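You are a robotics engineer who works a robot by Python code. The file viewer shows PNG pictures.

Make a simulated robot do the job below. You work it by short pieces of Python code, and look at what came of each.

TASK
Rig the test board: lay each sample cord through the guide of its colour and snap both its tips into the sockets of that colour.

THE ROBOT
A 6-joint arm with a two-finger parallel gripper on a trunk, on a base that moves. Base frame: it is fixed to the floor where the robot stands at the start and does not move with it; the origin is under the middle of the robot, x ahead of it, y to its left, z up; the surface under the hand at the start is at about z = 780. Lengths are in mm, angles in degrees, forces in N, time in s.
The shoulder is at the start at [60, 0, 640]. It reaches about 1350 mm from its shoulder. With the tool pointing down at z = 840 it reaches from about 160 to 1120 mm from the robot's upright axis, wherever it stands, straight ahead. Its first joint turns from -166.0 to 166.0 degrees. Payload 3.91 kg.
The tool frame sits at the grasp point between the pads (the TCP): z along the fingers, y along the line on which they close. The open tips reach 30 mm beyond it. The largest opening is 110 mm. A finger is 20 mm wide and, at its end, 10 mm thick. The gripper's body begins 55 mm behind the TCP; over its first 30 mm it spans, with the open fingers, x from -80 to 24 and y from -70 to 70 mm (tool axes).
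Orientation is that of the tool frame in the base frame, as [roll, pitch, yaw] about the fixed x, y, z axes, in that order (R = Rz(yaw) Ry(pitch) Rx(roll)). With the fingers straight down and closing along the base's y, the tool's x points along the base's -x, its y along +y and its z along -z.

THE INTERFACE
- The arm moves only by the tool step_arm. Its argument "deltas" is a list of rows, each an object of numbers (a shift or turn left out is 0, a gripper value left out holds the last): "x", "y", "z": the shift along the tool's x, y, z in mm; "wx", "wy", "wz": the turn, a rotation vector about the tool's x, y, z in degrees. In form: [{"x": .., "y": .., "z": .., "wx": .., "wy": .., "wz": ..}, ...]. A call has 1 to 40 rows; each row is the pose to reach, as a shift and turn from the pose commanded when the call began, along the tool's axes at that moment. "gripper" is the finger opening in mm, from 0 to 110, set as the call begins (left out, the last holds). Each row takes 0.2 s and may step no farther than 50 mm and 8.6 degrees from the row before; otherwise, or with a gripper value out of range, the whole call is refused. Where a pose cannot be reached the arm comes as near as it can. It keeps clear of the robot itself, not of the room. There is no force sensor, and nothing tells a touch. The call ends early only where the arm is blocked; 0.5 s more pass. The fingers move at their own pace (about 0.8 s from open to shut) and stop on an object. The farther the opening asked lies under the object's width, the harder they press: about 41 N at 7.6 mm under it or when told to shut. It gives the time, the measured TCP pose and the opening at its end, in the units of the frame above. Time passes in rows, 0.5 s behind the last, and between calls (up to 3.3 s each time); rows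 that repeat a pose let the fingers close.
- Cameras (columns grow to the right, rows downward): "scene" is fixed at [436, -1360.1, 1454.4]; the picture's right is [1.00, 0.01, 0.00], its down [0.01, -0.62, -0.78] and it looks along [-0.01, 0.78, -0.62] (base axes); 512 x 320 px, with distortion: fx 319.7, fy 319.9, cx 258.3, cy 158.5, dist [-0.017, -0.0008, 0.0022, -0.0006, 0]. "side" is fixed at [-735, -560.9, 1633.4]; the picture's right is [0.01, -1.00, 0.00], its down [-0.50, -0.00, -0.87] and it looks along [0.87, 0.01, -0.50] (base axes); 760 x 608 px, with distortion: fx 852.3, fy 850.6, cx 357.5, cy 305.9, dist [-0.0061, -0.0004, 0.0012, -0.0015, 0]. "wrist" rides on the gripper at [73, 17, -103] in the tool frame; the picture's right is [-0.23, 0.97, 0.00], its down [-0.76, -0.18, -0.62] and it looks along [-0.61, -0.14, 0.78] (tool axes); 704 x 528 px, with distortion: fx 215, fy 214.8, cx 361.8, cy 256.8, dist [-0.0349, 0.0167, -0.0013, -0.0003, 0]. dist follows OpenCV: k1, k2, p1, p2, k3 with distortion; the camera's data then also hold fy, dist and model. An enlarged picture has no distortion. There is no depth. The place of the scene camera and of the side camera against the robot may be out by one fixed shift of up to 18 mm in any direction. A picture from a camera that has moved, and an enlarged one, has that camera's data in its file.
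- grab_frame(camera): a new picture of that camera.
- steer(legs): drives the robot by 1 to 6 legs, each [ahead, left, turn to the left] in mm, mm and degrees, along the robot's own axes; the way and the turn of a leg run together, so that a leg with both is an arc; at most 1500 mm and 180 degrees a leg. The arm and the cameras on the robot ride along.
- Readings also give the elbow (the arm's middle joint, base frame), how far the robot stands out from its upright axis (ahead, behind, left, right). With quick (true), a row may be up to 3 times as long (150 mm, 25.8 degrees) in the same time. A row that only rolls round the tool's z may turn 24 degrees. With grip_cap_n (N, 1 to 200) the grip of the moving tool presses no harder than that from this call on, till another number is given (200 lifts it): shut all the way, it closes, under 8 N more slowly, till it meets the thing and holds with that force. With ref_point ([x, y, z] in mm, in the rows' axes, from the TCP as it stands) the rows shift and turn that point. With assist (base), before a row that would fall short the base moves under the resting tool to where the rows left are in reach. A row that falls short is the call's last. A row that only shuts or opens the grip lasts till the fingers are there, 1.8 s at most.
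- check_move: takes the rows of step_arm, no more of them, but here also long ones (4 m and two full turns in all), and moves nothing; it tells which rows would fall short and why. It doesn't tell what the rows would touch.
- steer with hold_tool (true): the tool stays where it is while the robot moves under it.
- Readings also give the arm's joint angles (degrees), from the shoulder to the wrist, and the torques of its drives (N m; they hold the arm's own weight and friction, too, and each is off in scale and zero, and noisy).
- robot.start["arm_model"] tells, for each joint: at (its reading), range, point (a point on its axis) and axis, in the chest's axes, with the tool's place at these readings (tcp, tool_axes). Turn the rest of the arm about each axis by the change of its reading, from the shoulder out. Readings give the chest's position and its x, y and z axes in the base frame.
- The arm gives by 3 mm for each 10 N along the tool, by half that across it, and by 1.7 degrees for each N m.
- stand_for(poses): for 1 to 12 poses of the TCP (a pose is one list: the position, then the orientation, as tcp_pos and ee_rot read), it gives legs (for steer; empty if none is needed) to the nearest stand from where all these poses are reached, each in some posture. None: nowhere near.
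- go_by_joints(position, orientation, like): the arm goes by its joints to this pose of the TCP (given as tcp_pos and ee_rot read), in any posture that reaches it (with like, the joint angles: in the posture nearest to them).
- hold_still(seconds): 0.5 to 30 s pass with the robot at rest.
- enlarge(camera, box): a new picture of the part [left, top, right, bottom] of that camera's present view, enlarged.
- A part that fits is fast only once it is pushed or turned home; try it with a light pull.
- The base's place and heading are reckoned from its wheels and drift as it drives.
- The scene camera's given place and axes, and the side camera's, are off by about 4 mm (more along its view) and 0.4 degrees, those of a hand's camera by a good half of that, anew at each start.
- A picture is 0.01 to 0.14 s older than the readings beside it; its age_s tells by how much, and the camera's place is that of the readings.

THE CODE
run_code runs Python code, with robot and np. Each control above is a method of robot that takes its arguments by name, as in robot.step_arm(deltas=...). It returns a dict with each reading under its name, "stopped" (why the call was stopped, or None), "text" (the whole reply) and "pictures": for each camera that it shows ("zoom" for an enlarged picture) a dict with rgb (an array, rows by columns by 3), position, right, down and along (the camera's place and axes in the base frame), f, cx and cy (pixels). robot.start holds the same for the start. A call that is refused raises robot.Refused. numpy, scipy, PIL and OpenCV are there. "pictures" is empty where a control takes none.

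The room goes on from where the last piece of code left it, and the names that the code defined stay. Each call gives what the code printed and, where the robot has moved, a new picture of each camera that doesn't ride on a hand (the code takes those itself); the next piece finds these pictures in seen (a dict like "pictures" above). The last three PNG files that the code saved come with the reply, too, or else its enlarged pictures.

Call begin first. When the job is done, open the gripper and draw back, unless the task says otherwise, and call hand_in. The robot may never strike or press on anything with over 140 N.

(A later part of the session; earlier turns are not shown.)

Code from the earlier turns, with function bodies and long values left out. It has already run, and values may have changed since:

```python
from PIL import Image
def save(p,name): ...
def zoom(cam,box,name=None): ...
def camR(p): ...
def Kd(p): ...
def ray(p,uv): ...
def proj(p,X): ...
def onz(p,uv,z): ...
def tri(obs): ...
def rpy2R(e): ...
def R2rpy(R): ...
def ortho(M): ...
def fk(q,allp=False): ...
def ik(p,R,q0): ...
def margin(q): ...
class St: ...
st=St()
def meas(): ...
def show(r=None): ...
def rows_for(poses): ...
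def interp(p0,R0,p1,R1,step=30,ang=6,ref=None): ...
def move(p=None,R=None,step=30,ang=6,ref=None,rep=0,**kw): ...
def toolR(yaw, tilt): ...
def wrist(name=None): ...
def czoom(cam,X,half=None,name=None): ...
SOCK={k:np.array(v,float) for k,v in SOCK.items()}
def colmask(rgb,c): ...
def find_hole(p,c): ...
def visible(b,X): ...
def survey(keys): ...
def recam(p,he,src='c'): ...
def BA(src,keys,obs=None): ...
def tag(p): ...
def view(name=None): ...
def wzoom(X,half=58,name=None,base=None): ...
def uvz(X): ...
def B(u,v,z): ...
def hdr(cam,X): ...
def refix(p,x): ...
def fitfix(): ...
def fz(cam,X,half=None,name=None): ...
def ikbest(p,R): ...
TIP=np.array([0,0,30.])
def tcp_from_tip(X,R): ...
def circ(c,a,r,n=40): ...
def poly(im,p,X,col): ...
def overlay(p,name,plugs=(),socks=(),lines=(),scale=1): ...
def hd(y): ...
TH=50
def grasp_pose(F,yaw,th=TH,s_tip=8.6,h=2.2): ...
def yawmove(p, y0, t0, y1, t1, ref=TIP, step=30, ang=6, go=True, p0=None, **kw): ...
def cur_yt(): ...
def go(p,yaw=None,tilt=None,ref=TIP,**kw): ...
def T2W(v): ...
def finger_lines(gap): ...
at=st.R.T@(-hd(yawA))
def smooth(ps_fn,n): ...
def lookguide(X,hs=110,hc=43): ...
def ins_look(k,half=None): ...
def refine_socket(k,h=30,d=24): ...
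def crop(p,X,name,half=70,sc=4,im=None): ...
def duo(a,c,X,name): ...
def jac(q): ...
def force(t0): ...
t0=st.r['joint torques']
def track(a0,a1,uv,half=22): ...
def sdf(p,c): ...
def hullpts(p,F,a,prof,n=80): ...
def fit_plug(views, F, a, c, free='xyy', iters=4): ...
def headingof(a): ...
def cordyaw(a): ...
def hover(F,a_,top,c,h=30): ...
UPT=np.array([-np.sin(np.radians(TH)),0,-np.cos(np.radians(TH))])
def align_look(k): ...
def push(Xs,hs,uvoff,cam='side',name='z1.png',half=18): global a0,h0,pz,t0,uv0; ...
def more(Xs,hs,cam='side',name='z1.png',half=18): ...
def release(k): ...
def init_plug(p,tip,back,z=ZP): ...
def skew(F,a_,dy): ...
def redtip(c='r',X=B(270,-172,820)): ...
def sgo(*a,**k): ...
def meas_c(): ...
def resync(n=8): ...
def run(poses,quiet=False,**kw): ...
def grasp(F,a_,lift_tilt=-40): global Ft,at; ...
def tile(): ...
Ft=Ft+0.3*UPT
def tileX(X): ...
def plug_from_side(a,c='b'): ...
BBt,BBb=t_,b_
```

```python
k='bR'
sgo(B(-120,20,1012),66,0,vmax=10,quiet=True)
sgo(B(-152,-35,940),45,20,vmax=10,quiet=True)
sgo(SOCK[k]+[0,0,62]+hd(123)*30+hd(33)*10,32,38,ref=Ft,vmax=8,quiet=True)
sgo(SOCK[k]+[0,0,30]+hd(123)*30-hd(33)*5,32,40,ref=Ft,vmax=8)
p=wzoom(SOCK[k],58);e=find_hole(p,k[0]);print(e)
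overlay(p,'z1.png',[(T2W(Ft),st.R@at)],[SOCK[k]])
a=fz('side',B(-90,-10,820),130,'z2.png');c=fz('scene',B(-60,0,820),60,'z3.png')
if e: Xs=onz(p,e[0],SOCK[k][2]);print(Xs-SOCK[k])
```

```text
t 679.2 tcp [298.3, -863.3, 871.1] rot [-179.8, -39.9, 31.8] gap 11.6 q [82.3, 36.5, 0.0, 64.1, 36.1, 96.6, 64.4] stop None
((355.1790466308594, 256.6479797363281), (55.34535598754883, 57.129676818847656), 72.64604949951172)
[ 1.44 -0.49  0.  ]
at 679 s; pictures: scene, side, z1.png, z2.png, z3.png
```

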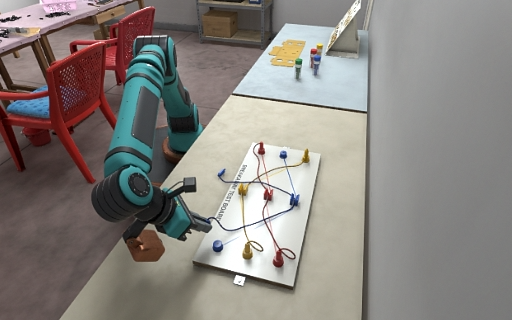

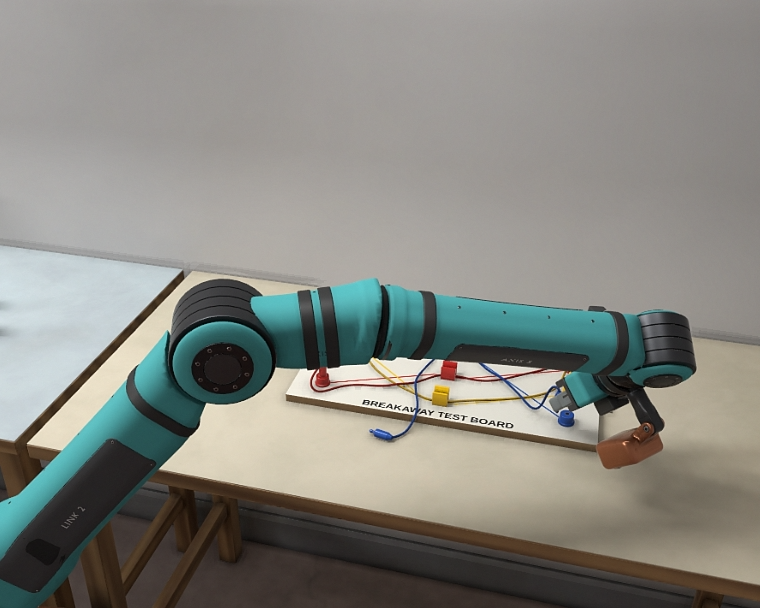

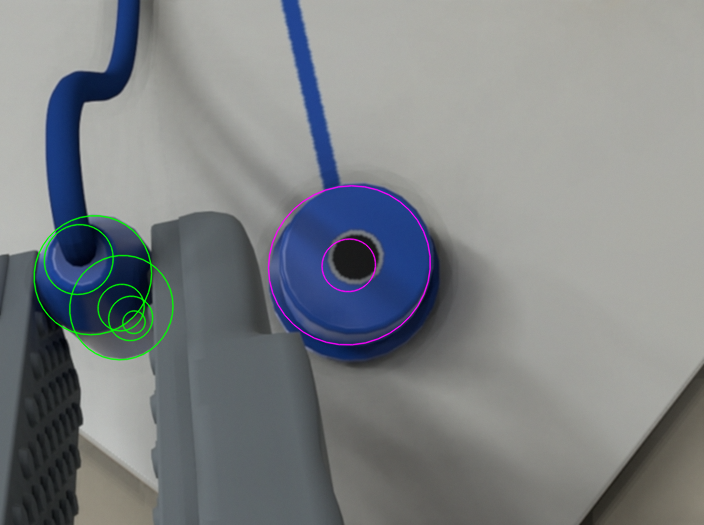

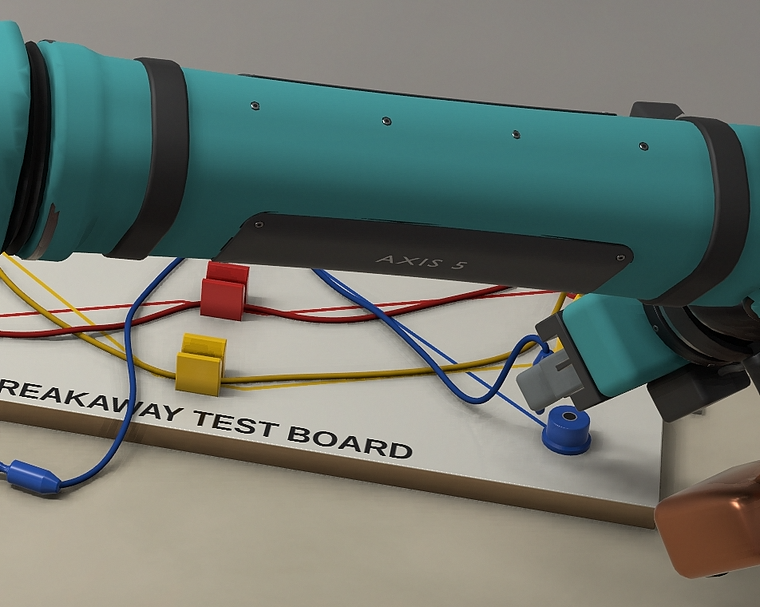

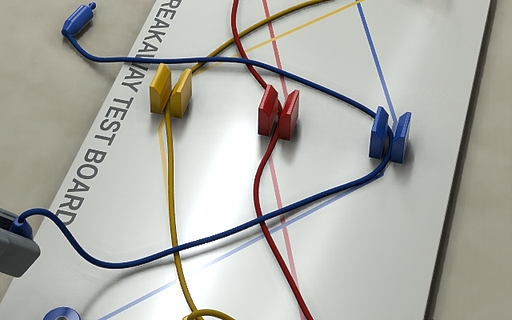

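```python
sgo(Xs+[0,0,26],ref=Ft,vmax=8,quiet=True)
sgo(Xs+[0,0,14],ref=Ft,vmax=5)
A,C=align_look(k)
overlay(wzoom(T2W(Ft),58),'z3.png',[(T2W(Ft),st.R@at)],[Xs]);
```

```text
t 682.2 tcp [321.2, -886.0, 856.3] rot [-179.8, -39.9, 31.8] gap 11.6 q [81.2, 39.8, 0.0, 59.9, 36.5, 96.7, 65.9] stop None
pred hole [285.88 425.76] axis point at ball height [297.23 351.64] px/mm 14.830065712483908
pred hole [316.61 399.11] axis point at ball height [309.88 343.54] px/mm 14.244055293418342
at 682 s; pictures: scene, side, z4.png, z3.png
```

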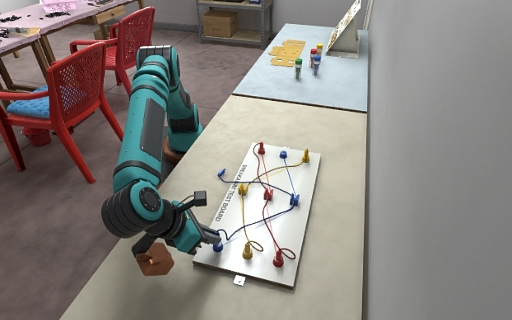

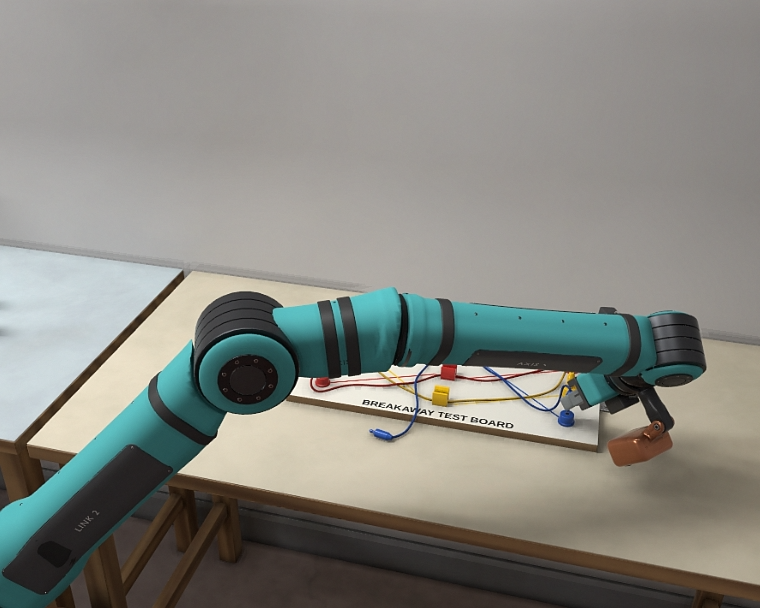

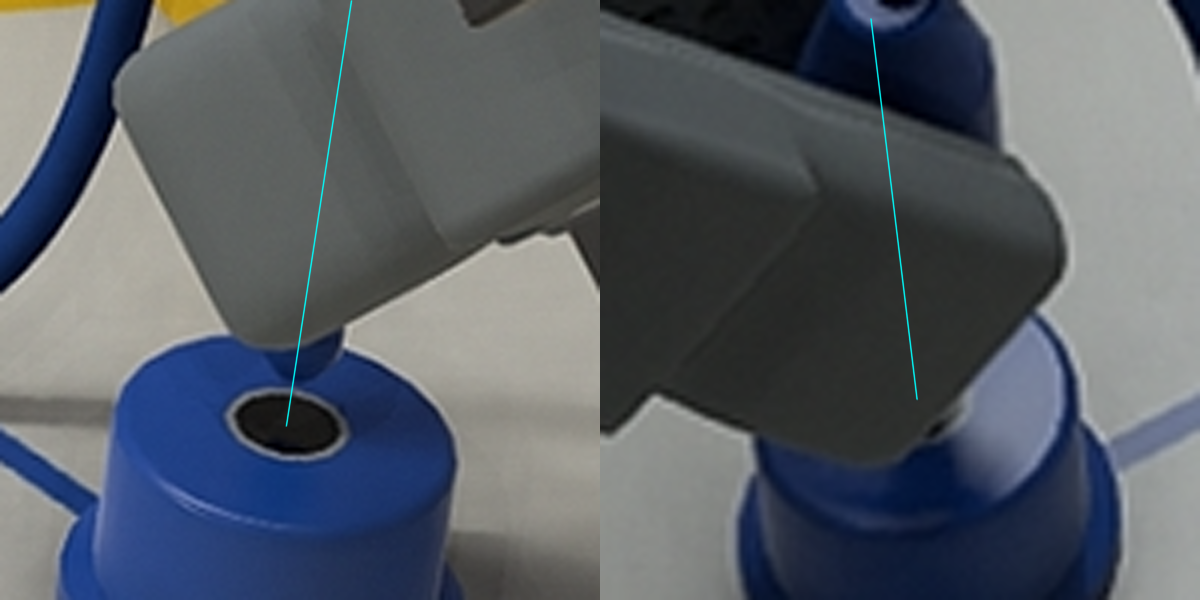

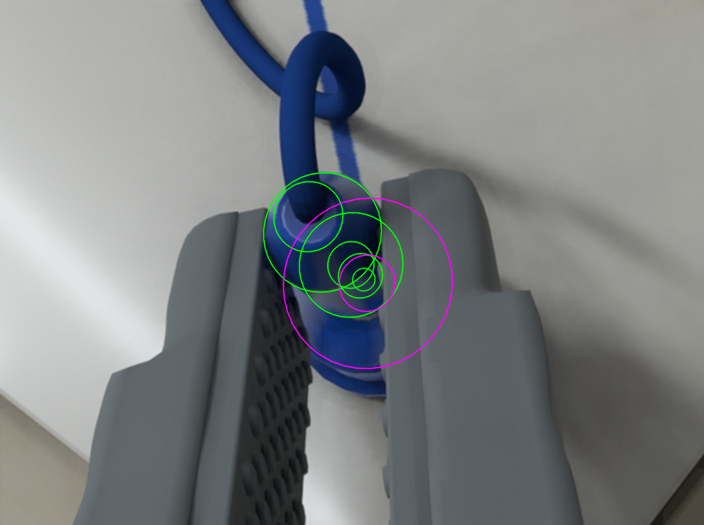

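```python
Xs=Xs+[-1.0,0,0]
sgo(Xs+[0,0,12.5],ref=Ft,vmax=3,quiet=True)
def push2(Xs,hs,name='z1.png'):
    tiles=[]
    for h in hs:
        move(Xs+[0,0,h]-st.R@Ft,step=1.5,quiet=True);f=force(t0)
        a=fz('side',Xs);tiles.append(crop(a,Xs+[0,0,8],None,70,2))
        print('cmd',h,'read',round(meas_c()[0][2]-st.p[2]+h,1),'F',f)
        if f[2]>20: print('force high, stop');break
    while len(tiles)%4: tiles.append(tiles[0]*0)
    Image.fromarray(np.vstack([np.hstack(tiles[i:i+4]) for i in range(0,len(tiles),4)])).save(name)
t0=st.r['joint torques']
push2(Xs,[9.5,6.5,3.5,1.5,0,-1.5,-3,-4.5])
```

```text
cmd 9.5 read 9.1 F [0.29 0.48 1.83]
cmd 6.5 read 5.9 F [-2.3   3.83  4.11]
cmd 3.5 read 5.3 F [-1.01 -0.45  5.56]
cmd 1.5 read 4.8 F [-1.43 -1.14  7.27]
cmd 0 read 3.1 F [-1.18 -0.87  9.83]
cmd -1.5 read -0.1 F [-1.51 -1.34  8.13]
cmd -3 read -0.8 F [-1.23 -0.56  8.53]
cmd -4.5 read -1.2 F [-1.26  0.68  9.21]
at 688 s; pictures: scene, side, z1.png
```

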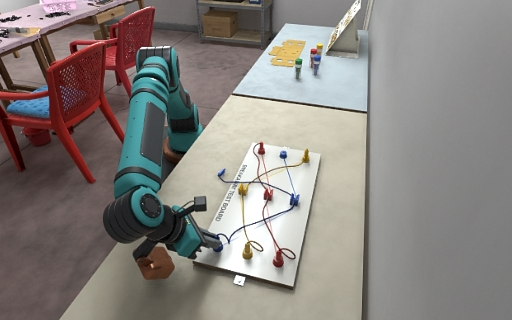

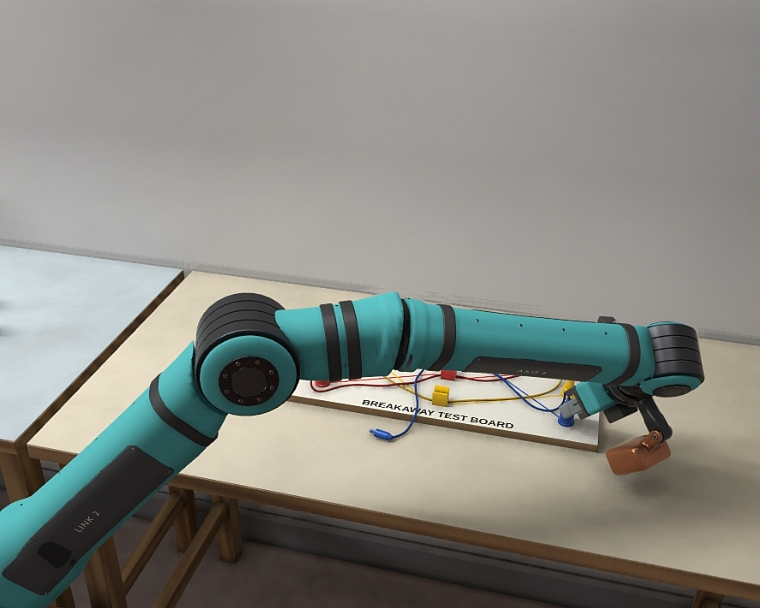

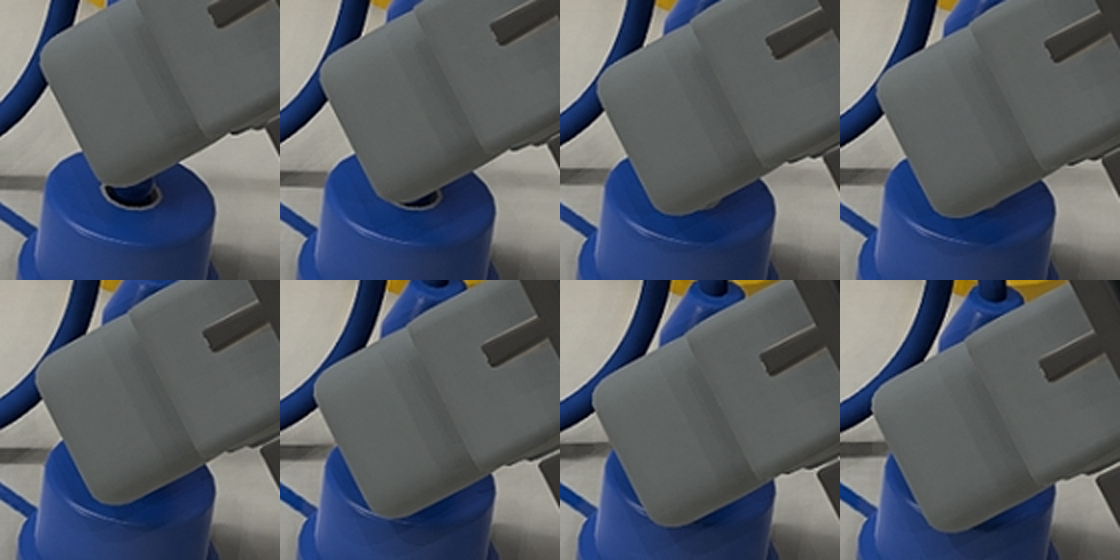

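```python
push2(Xs,[-6,-7.5,-3,0,2,-0.5])
```

```text
cmd -6 read -1.3 F [-0.98 -0.49 12.37]
cmd -7.5 read -1.3 F [-0.99 -0.82 14.58]
cmd -3 read -1.3 F [-1.9   0.32  7.3 ]
cmd 0 read -1.2 F [-0.8   2.95  0.14]
cmd 2 read -1.1 F [-2.43  4.46 -3.18]
cmd -0.5 read -1.0 F [-0.65  1.27 -0.41]
at 691 s; pictures: scene, side, z1.png
```

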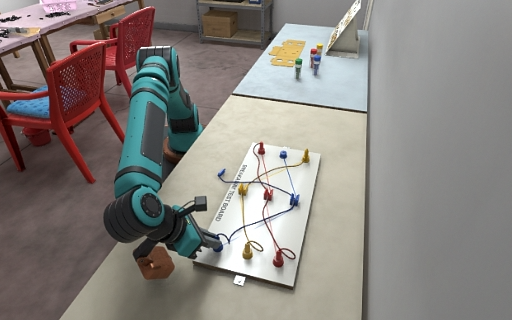

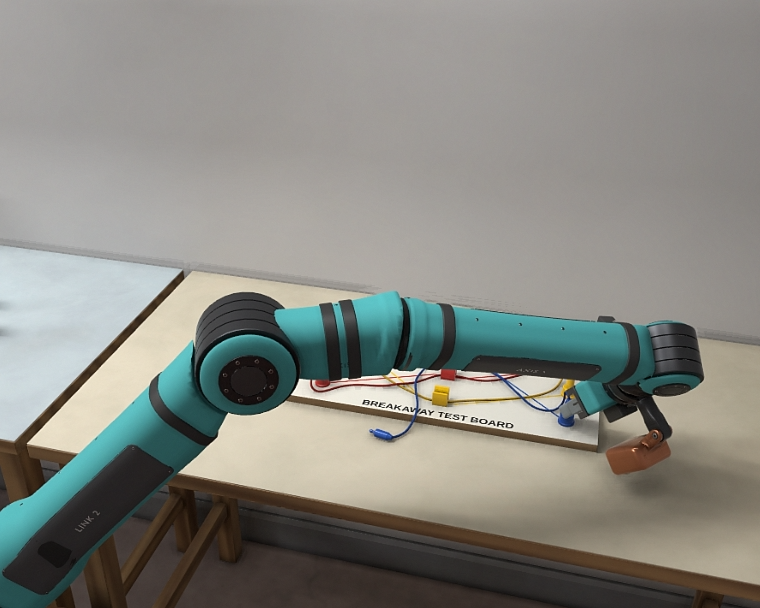

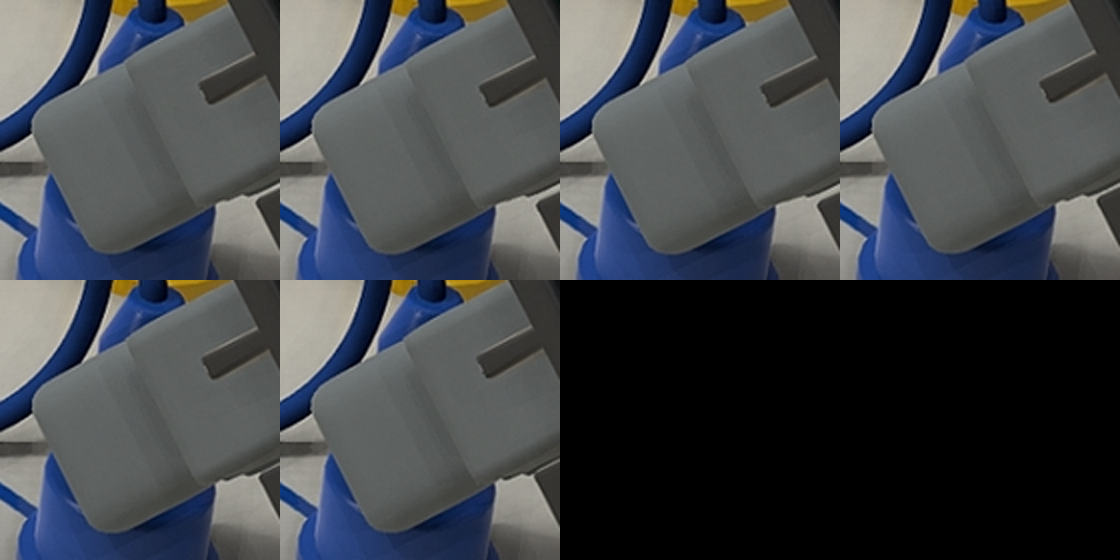

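```python
move(gripper=24,rep=2,quiet=True)
sgo(T2W(TIP)-st.R[:,2]*40+[0,0,15],vmax=8,quiet=True)
sgo(T2W(TIP)+[0,0,70],32,20,vmax=12,quiet=True)
sgo(B(-20,-180,940),150,0,vmax=35,amax=7,quiet=True)
sgo(B(80,-168,865),242,5,vmax=35,amax=7,gripper=40)
b=view();Bt=wzoom((BBt+BBb)/2,58,'z2.png',b)
X=SOCK['yR'];a=fz('side',X+[0,0,15],name='z1.png')
```

```text
t 707.1 tcp [323.6, -579.2, 895.4] rot [-180.0, -4.9, -117.9] gap 40.8 q [64.3, 4.0, 0.0, 104.2, -4.1, 68.9, -125.1] stop None
at 707 s; pictures: scene, side, z2.png, z1.png
```

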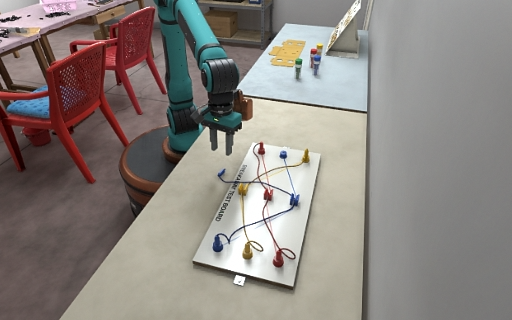

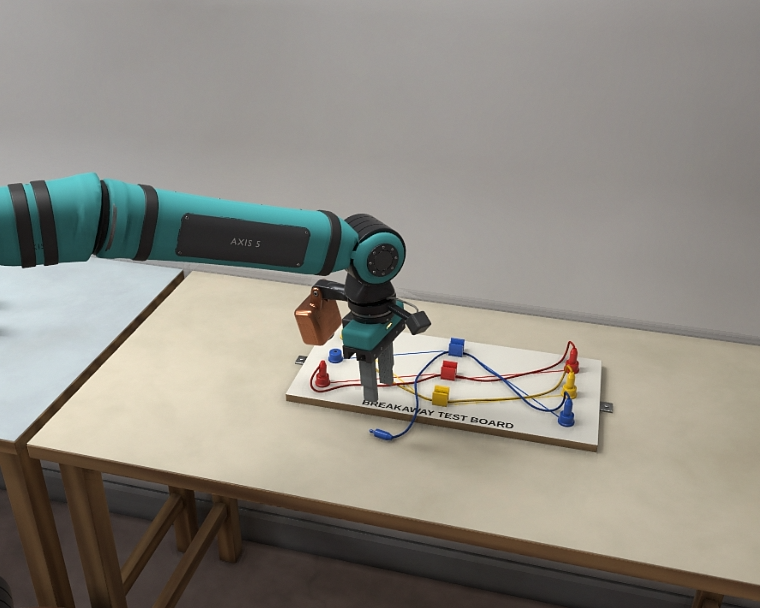

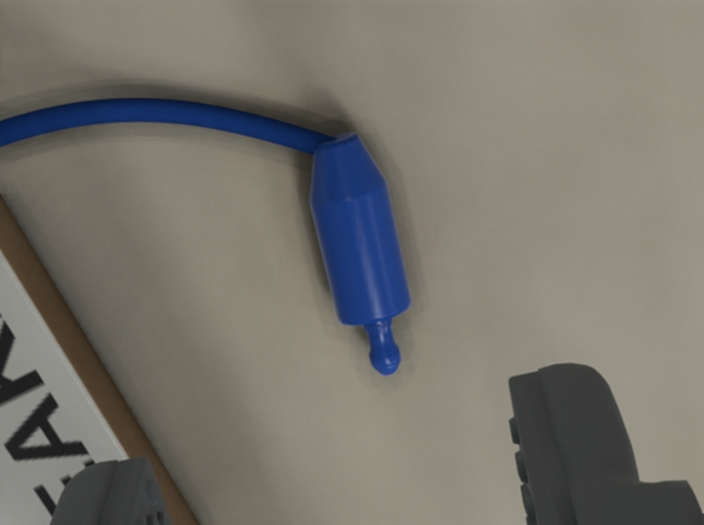

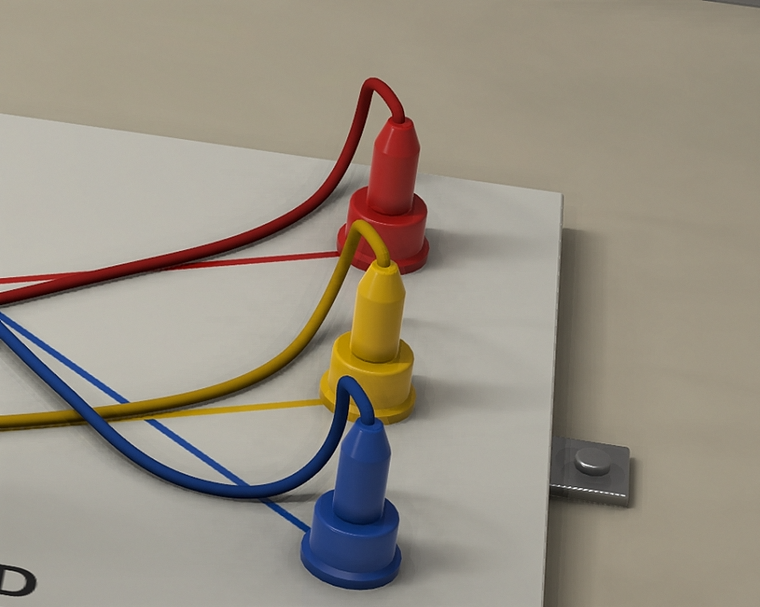

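```python
F0,a0_=init_plug(Bt,(387,372),(337,146));F0,a0_,e=fit_plug([Bt],F0,a0_,'b');print(F0,uvz(F0),cordyaw(a0_),e)
gp,gR=grasp_pose(F0,cordyaw(a0_));print(ik(gp,gR,st.r['joint angles']))
sgo(gp+gR@TIP+[0,0,45],cordyaw(a0_),-35,vmax=12,gripper=28,quiet=True)
sgo(gp+gR@TIP+[0,0,14],cordyaw(a0_),-TH,vmax=5)
p=wzoom(F0-a0_*12,58);F2,a2,e=fit_plug([Bt,p],F0,a0_,'b','xyzy');print('refit',F2,F2-F0,cordyaw(a2),e)
overlay(p,'z1.png',[(F2,a2)]);overlay(Bt,'z2.png',[(F2,a2)])
overlay(fz('side',T2W([0,0,22])),'z3.png',[(F2,a2)],lines=finger_lines(48.3));
```

```text
len 37.83991862475673
[ 323.35 -576.58  786.2 ] [  83.99 -169.31  786.2 ] 242.07031476724194 0.38884921777920584
(array([  76.67,   22.27,    0.  ,   97.51,   30.9 ,  100.4 , -144.41]), np.float64(7.824343531695393e-13))
t 712.3 tcp [305.8, -603.6, 823.5] rot [-179.9, 49.8, -117.9] gap 28.7 q [76.9, 20.9, 0.0, 97.4, 30.8, 101.5, -144.0] stop None
refit [ 323.73 -576.34  784.89] [ 0.38  0.24 -1.31] 241.57641502099318 0.42103900449978154
at 712 s; pictures: scene, side, z1.png, z2.png, z3.png
```

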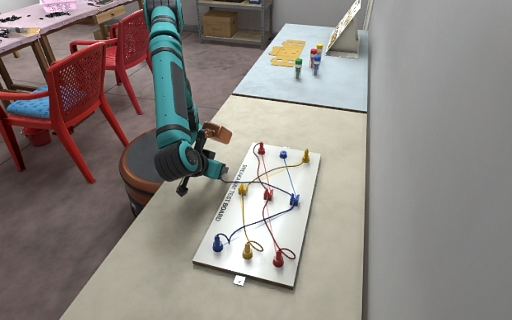

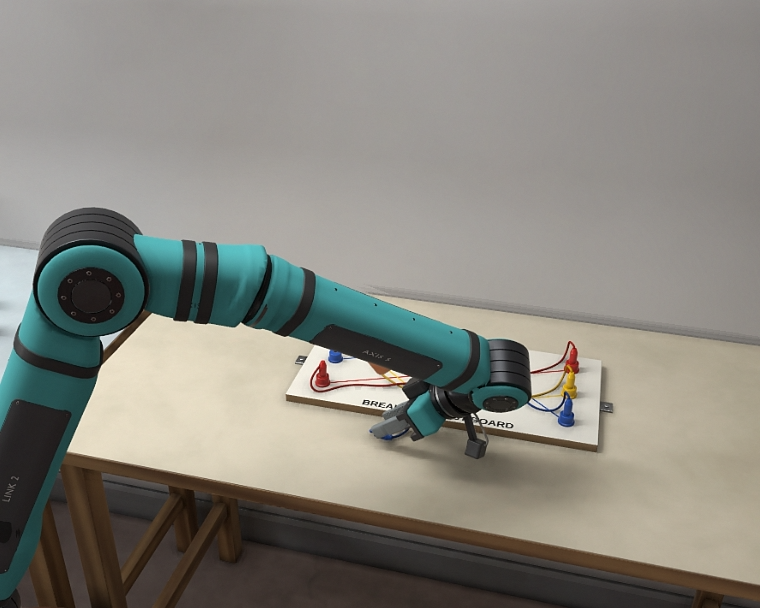

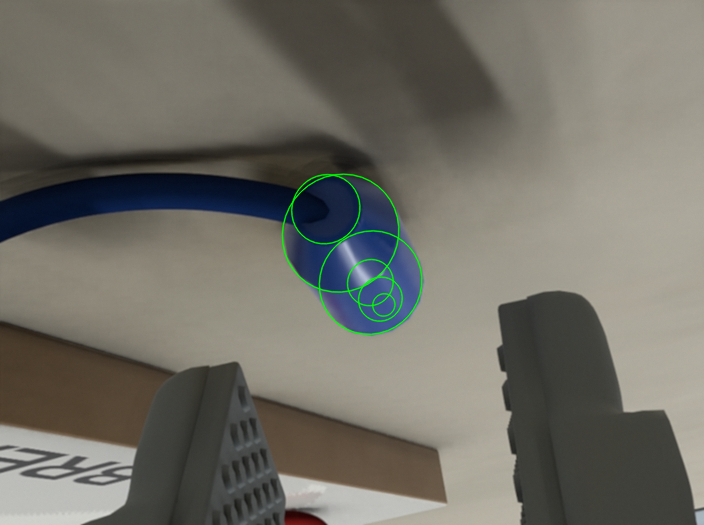

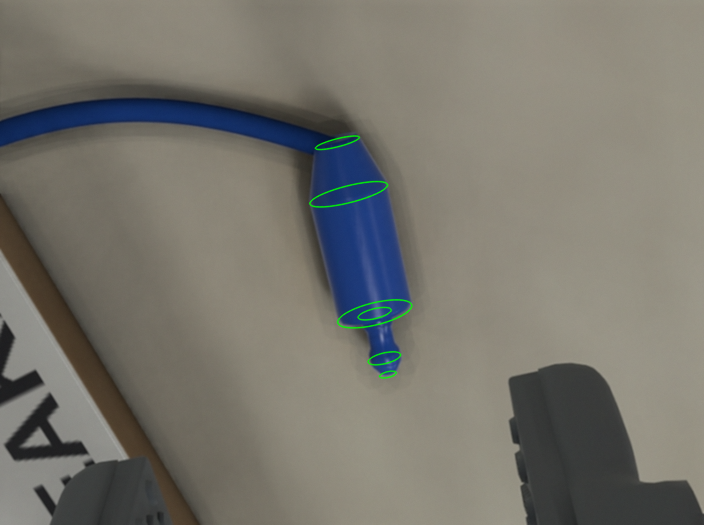

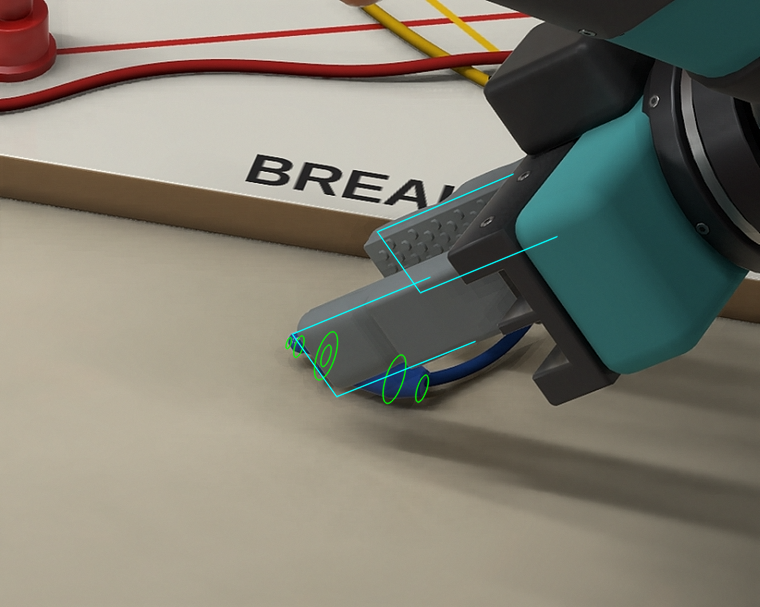

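```python
F2[2]=785.3
grasp(F2-a2*0.5,a2)
```

```text
force [-0.34  0.44  0.7 ]
t 715.1 tcp [305.8, -605.2, 807.6] rot [179.8, 49.9, -118.5] gap 11.3 q [77.0, 21.5, 0.0, 98.2, 30.9, 100.2, -144.4] stop None
t 717.2 tcp [303.2, -609.1, 845.4] rot [179.6, 39.9, -118.8] gap 11.3 q [76.0, 17.9, 0.0, 96.5, 25.7, 96.6, -141.7] stop None
at 717 s; pictures: scene, side, z1.png, z2.png, z3.png
```

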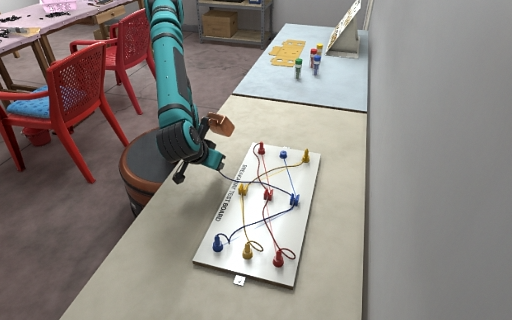

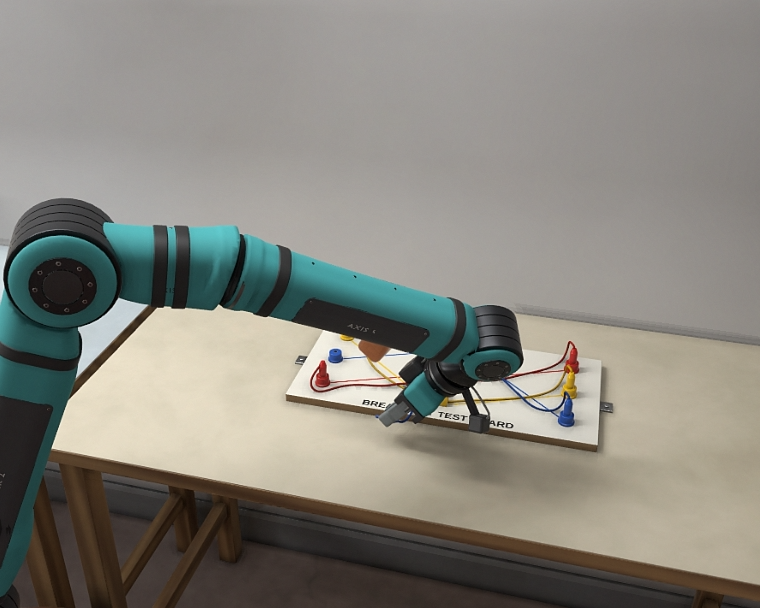

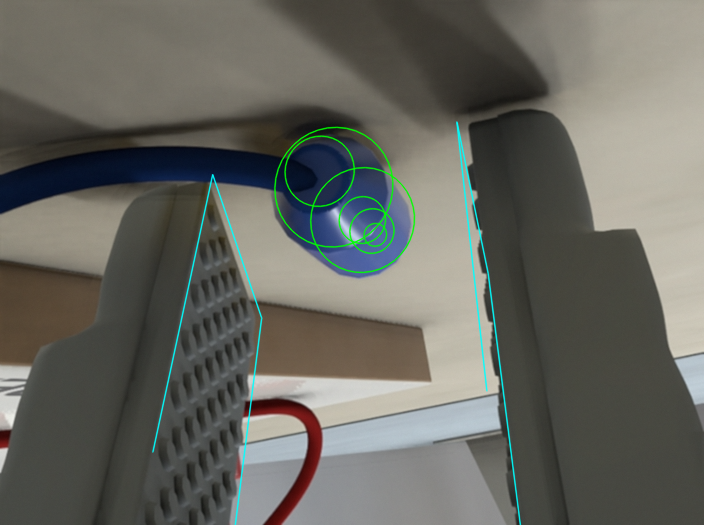

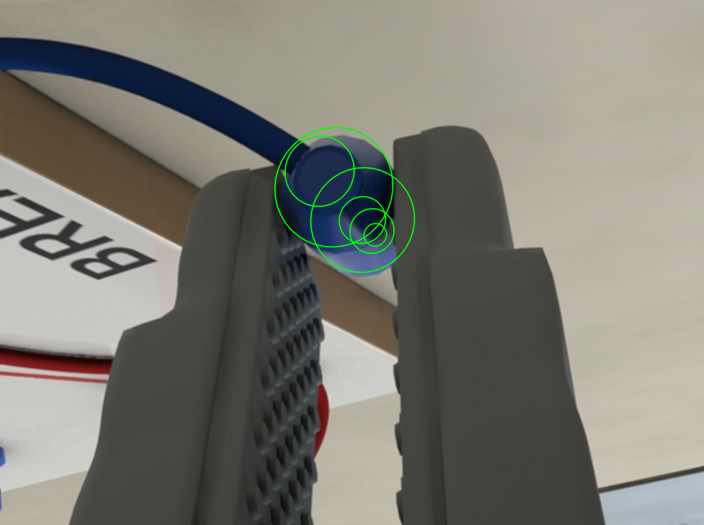

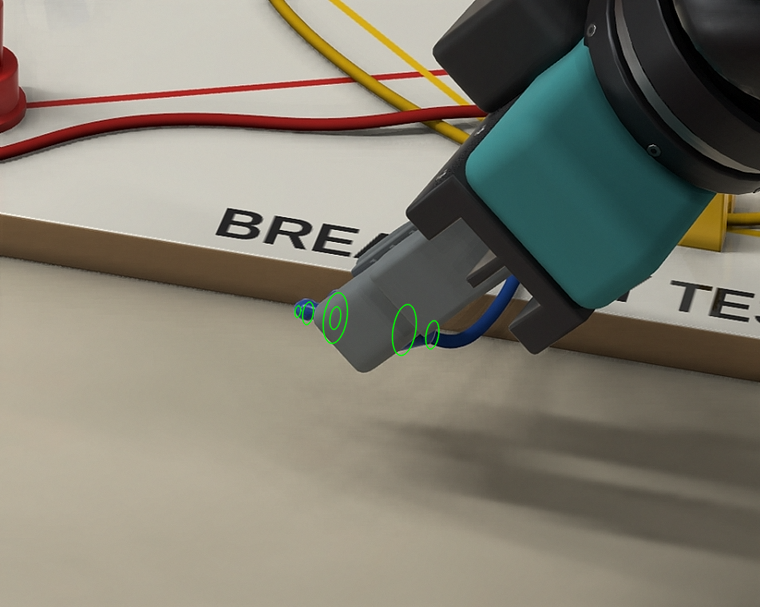

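```python
Ft=Ft+0.6*UPT;k='bL'
sgo(B(110,-130,858),250,-15,ref=Ft,vmax=10,quiet=True)
sgo(B(160,-50,872),260,12,ref=Ft,vmax=10,quiet=True)
sgo(B(222,-14,866),262,38,ref=Ft,vmax=10,quiet=True)
sgo(B(232,-12,850),262,40,ref=Ft,vmax=8)
p=wzoom(SOCK[k],58);e=find_hole(p,k[0]);print(e)
overlay(p,'z1.png',[(T2W(Ft),st.R@at)],[SOCK[k]])
a=fz('side',B(110,10,820),110,'z2.png');c=fz('scene',B(90,10,820),55,'z3.png')
```

```text
t 727.8 tcp [516.3, -452.5, 881.3] rot [-179.9, -39.7, -98.1] gap 11.3 q [34.3, 1.0, 0.0, 114.2, -44.9, 54.2, -92.4] stop None
None
at 728 s; pictures: scene, side, z1.png, z2.png, z3.png
```

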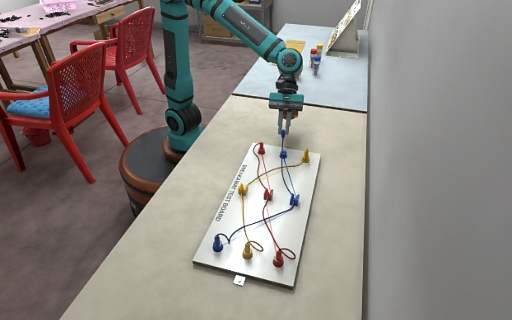

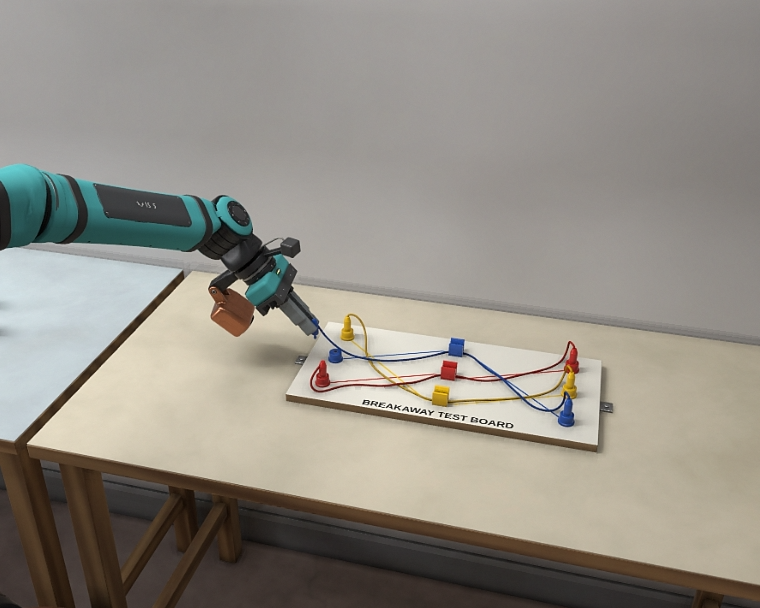

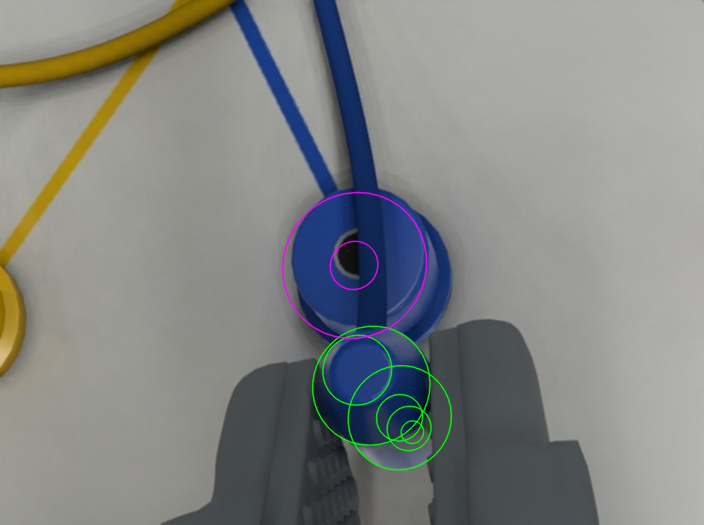

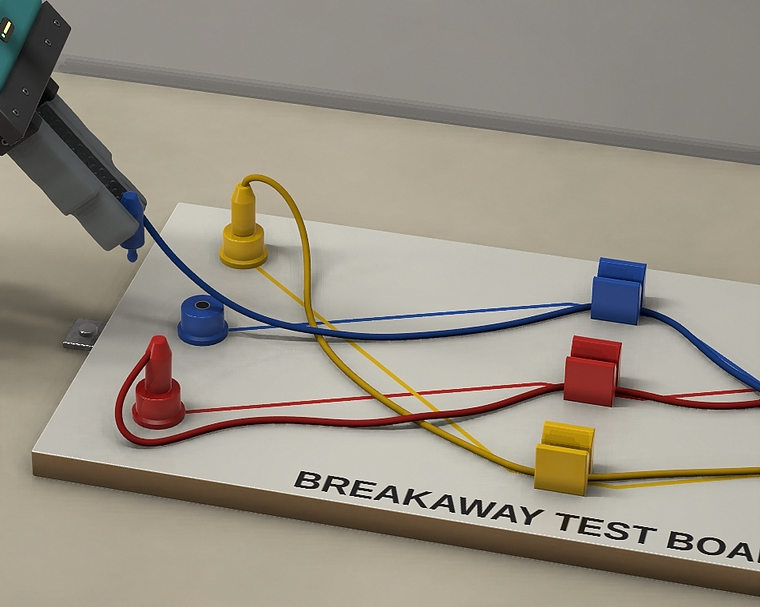

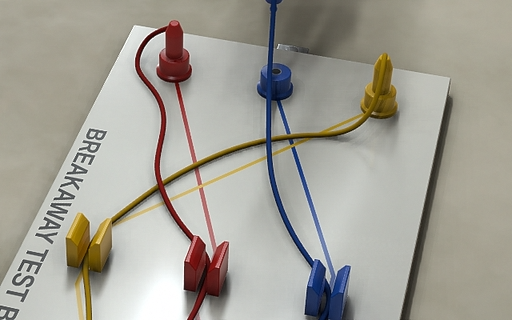

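```python
Xs=onz(p,(358,253.5),SOCK[k][2]);print(Xs-SOCK[k])
sgo(B(205,-8,862),ref=Ft,vmax=6,quiet=True)
sgo(B(168,-4,858),ref=Ft,vmax=6,quiet=True)
sgo(B(168,-4,828),ref=Ft,vmax=5,quiet=True)
fz('side',B(150,0,820),80,'z1.png')
sgo(Xs+[0,0,17],ref=Ft,vmax=5,quiet=True)
sgo(Xs+[0,0,13.5],ref=Ft,vmax=3)
A,C=align_look(k)
fz('side',B(150,0,820),80,'z2.png');
```

```text
[-1.22 -1.46  0.  ]
t 737.4 tcp [516.0, -487.8, 856.0] rot [-179.9, -40.1, -98.2] gap 11.3 q [37.0, 3.8, 0.0, 113.8, -46.7, 50.7, -92.0] stop None
pred hole [304.05 417.28] axis point at ball height [302.97 353.77] px/mm 13.735729328194529
pred hole [297.15 390.33] axis point at ball height [300.27 343.04] px/mm 10.719636446156619
at 737 s; pictures: scene, side, z1.png, z4.png, z2.png
```

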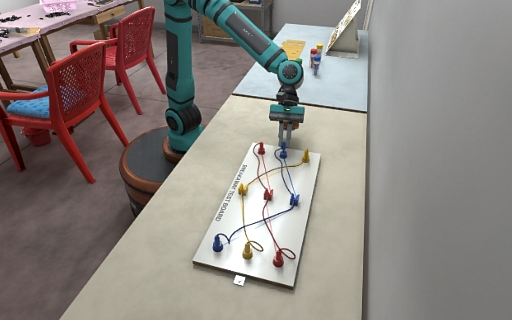

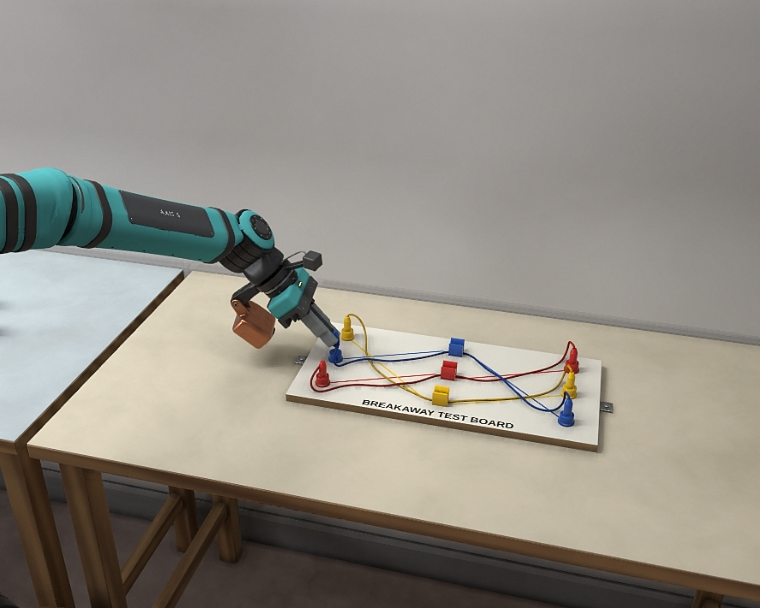

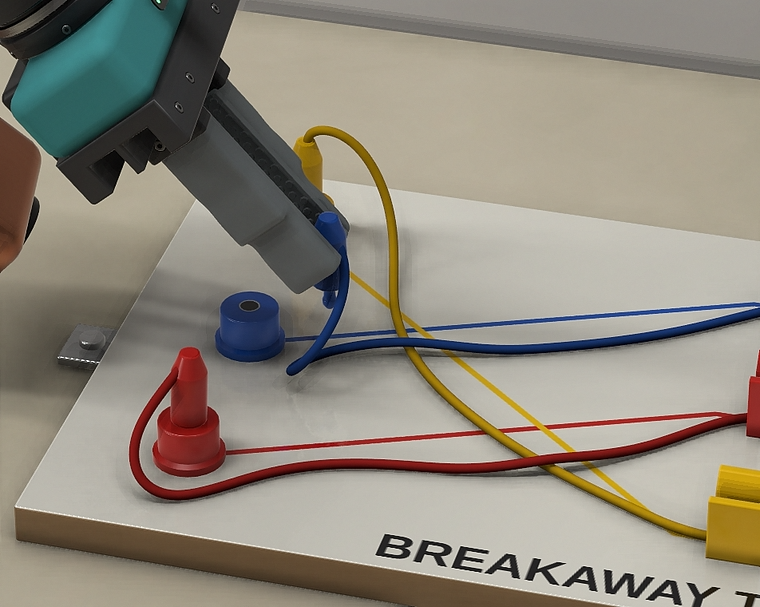

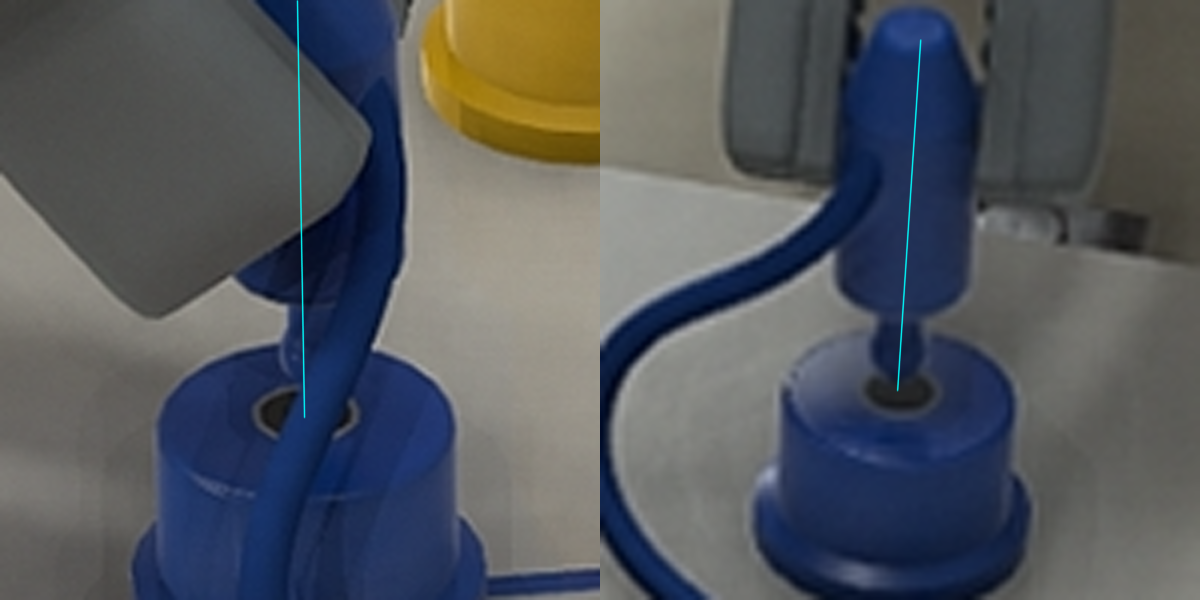

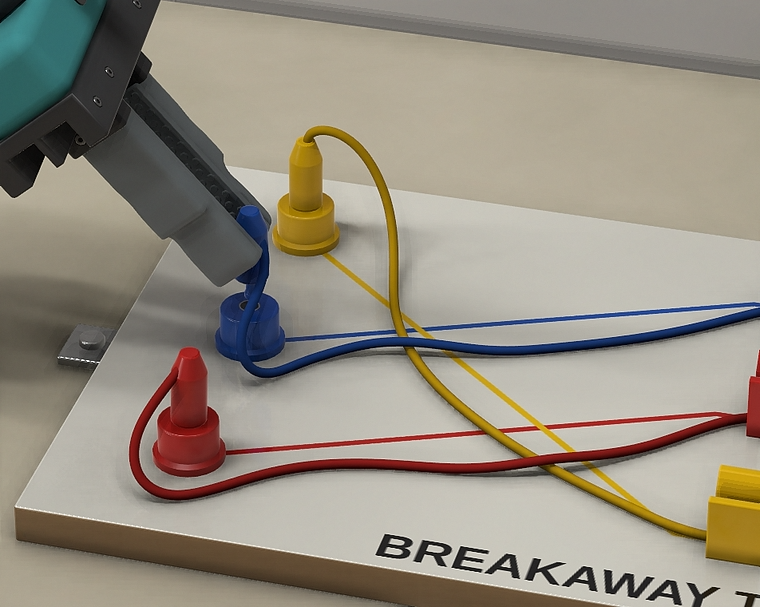

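```python
Xs=Xs+[0.2,1.0,0]
sgo(Xs+[0,0,12.5],ref=Ft,vmax=3,quiet=True)
t0=st.r['joint torques']
push2(Xs,[9.5,6.5,3.5,1.5,0,-1.5,-3,-4.5])
```

```text
cmd 9.5 read 11.6 F [0.85 1.78 0.65]
cmd 6.5 read 8.5 F [0.11 2.88 3.97]
cmd 3.5 read 5.1 F [0.24 1.81 7.17]
cmd 1.5 read 4.2 F [ 1.07 -1.79  9.39]
cmd 0 read 3.1 F [3.11 1.   8.05]
cmd -1.5 read 1.3 F [ 1.36 -0.86  8.32]
cmd -3 read 0.9 F [ 4.34 -3.03  9.75]
cmd -4.5 read 0.8 F [ 4.22 -2.89 13.69]
at 743 s; pictures: scene, side, z1.png
```

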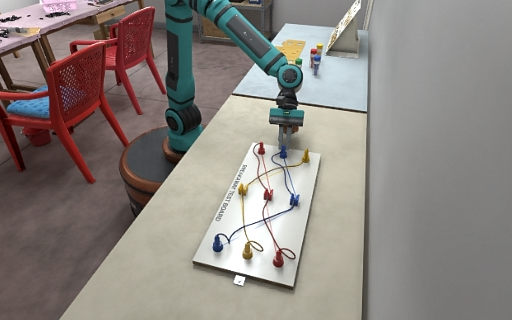

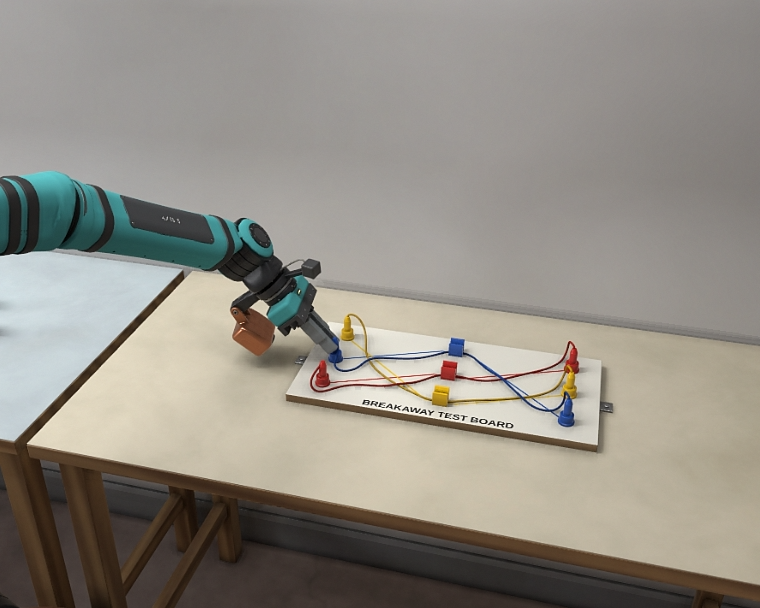

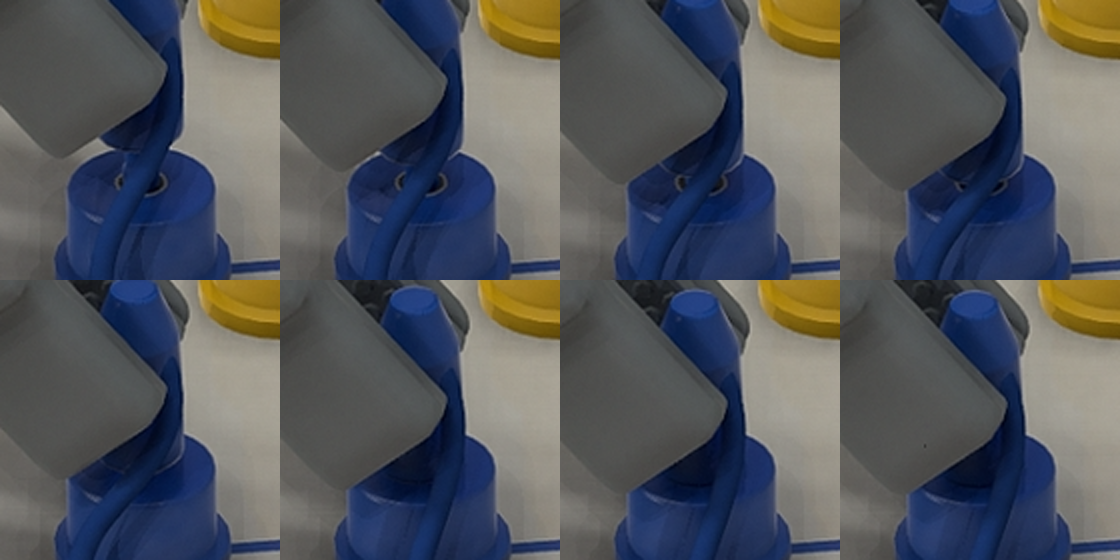

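```python
push2(Xs,[-5.5,-1,2,3.5,1],'z5.png')
release('bL')
sgo(B(330,-60,1020),255,15,vmax=20,gripper=60)
a=fz('side',B(200,0,820),None,'z2.png');a=fz('side',B(0,0,805),None,'z3.png')
```

```text
cmd -5.5 read 0.8 F [ 4.39 -3.03 13.86]
cmd -1 read 0.9 F [ 0.84 -1.84  5.23]
cmd 2 read 1.0 F [ 1.03 -0.23 -2.87]
cmd 3.5 read 0.7 F [ 0.69  0.94 -6.63]
cmd 1 read 0.7 F [ 0.66  0.82 -3.94]
t 751.1 tcp [521.0, -458.4, 956.7] rot [-180.0, -39.7, -97.9] gap 25.4 q [34.4, -0.5, 0.0, 107.5, -41.3, 60.1, -99.2] stop None
t 753.8 tcp [495.2, -358.3, 1050.5] rot [-179.9, -15.2, -105.1] gap 59.6 q [34.5, -5.3, 0.0, 98.6, -14.5, 81.7, -107.9] stop None
at 754 s; pictures: scene, side, z1.png, z2.png, z3.png
```

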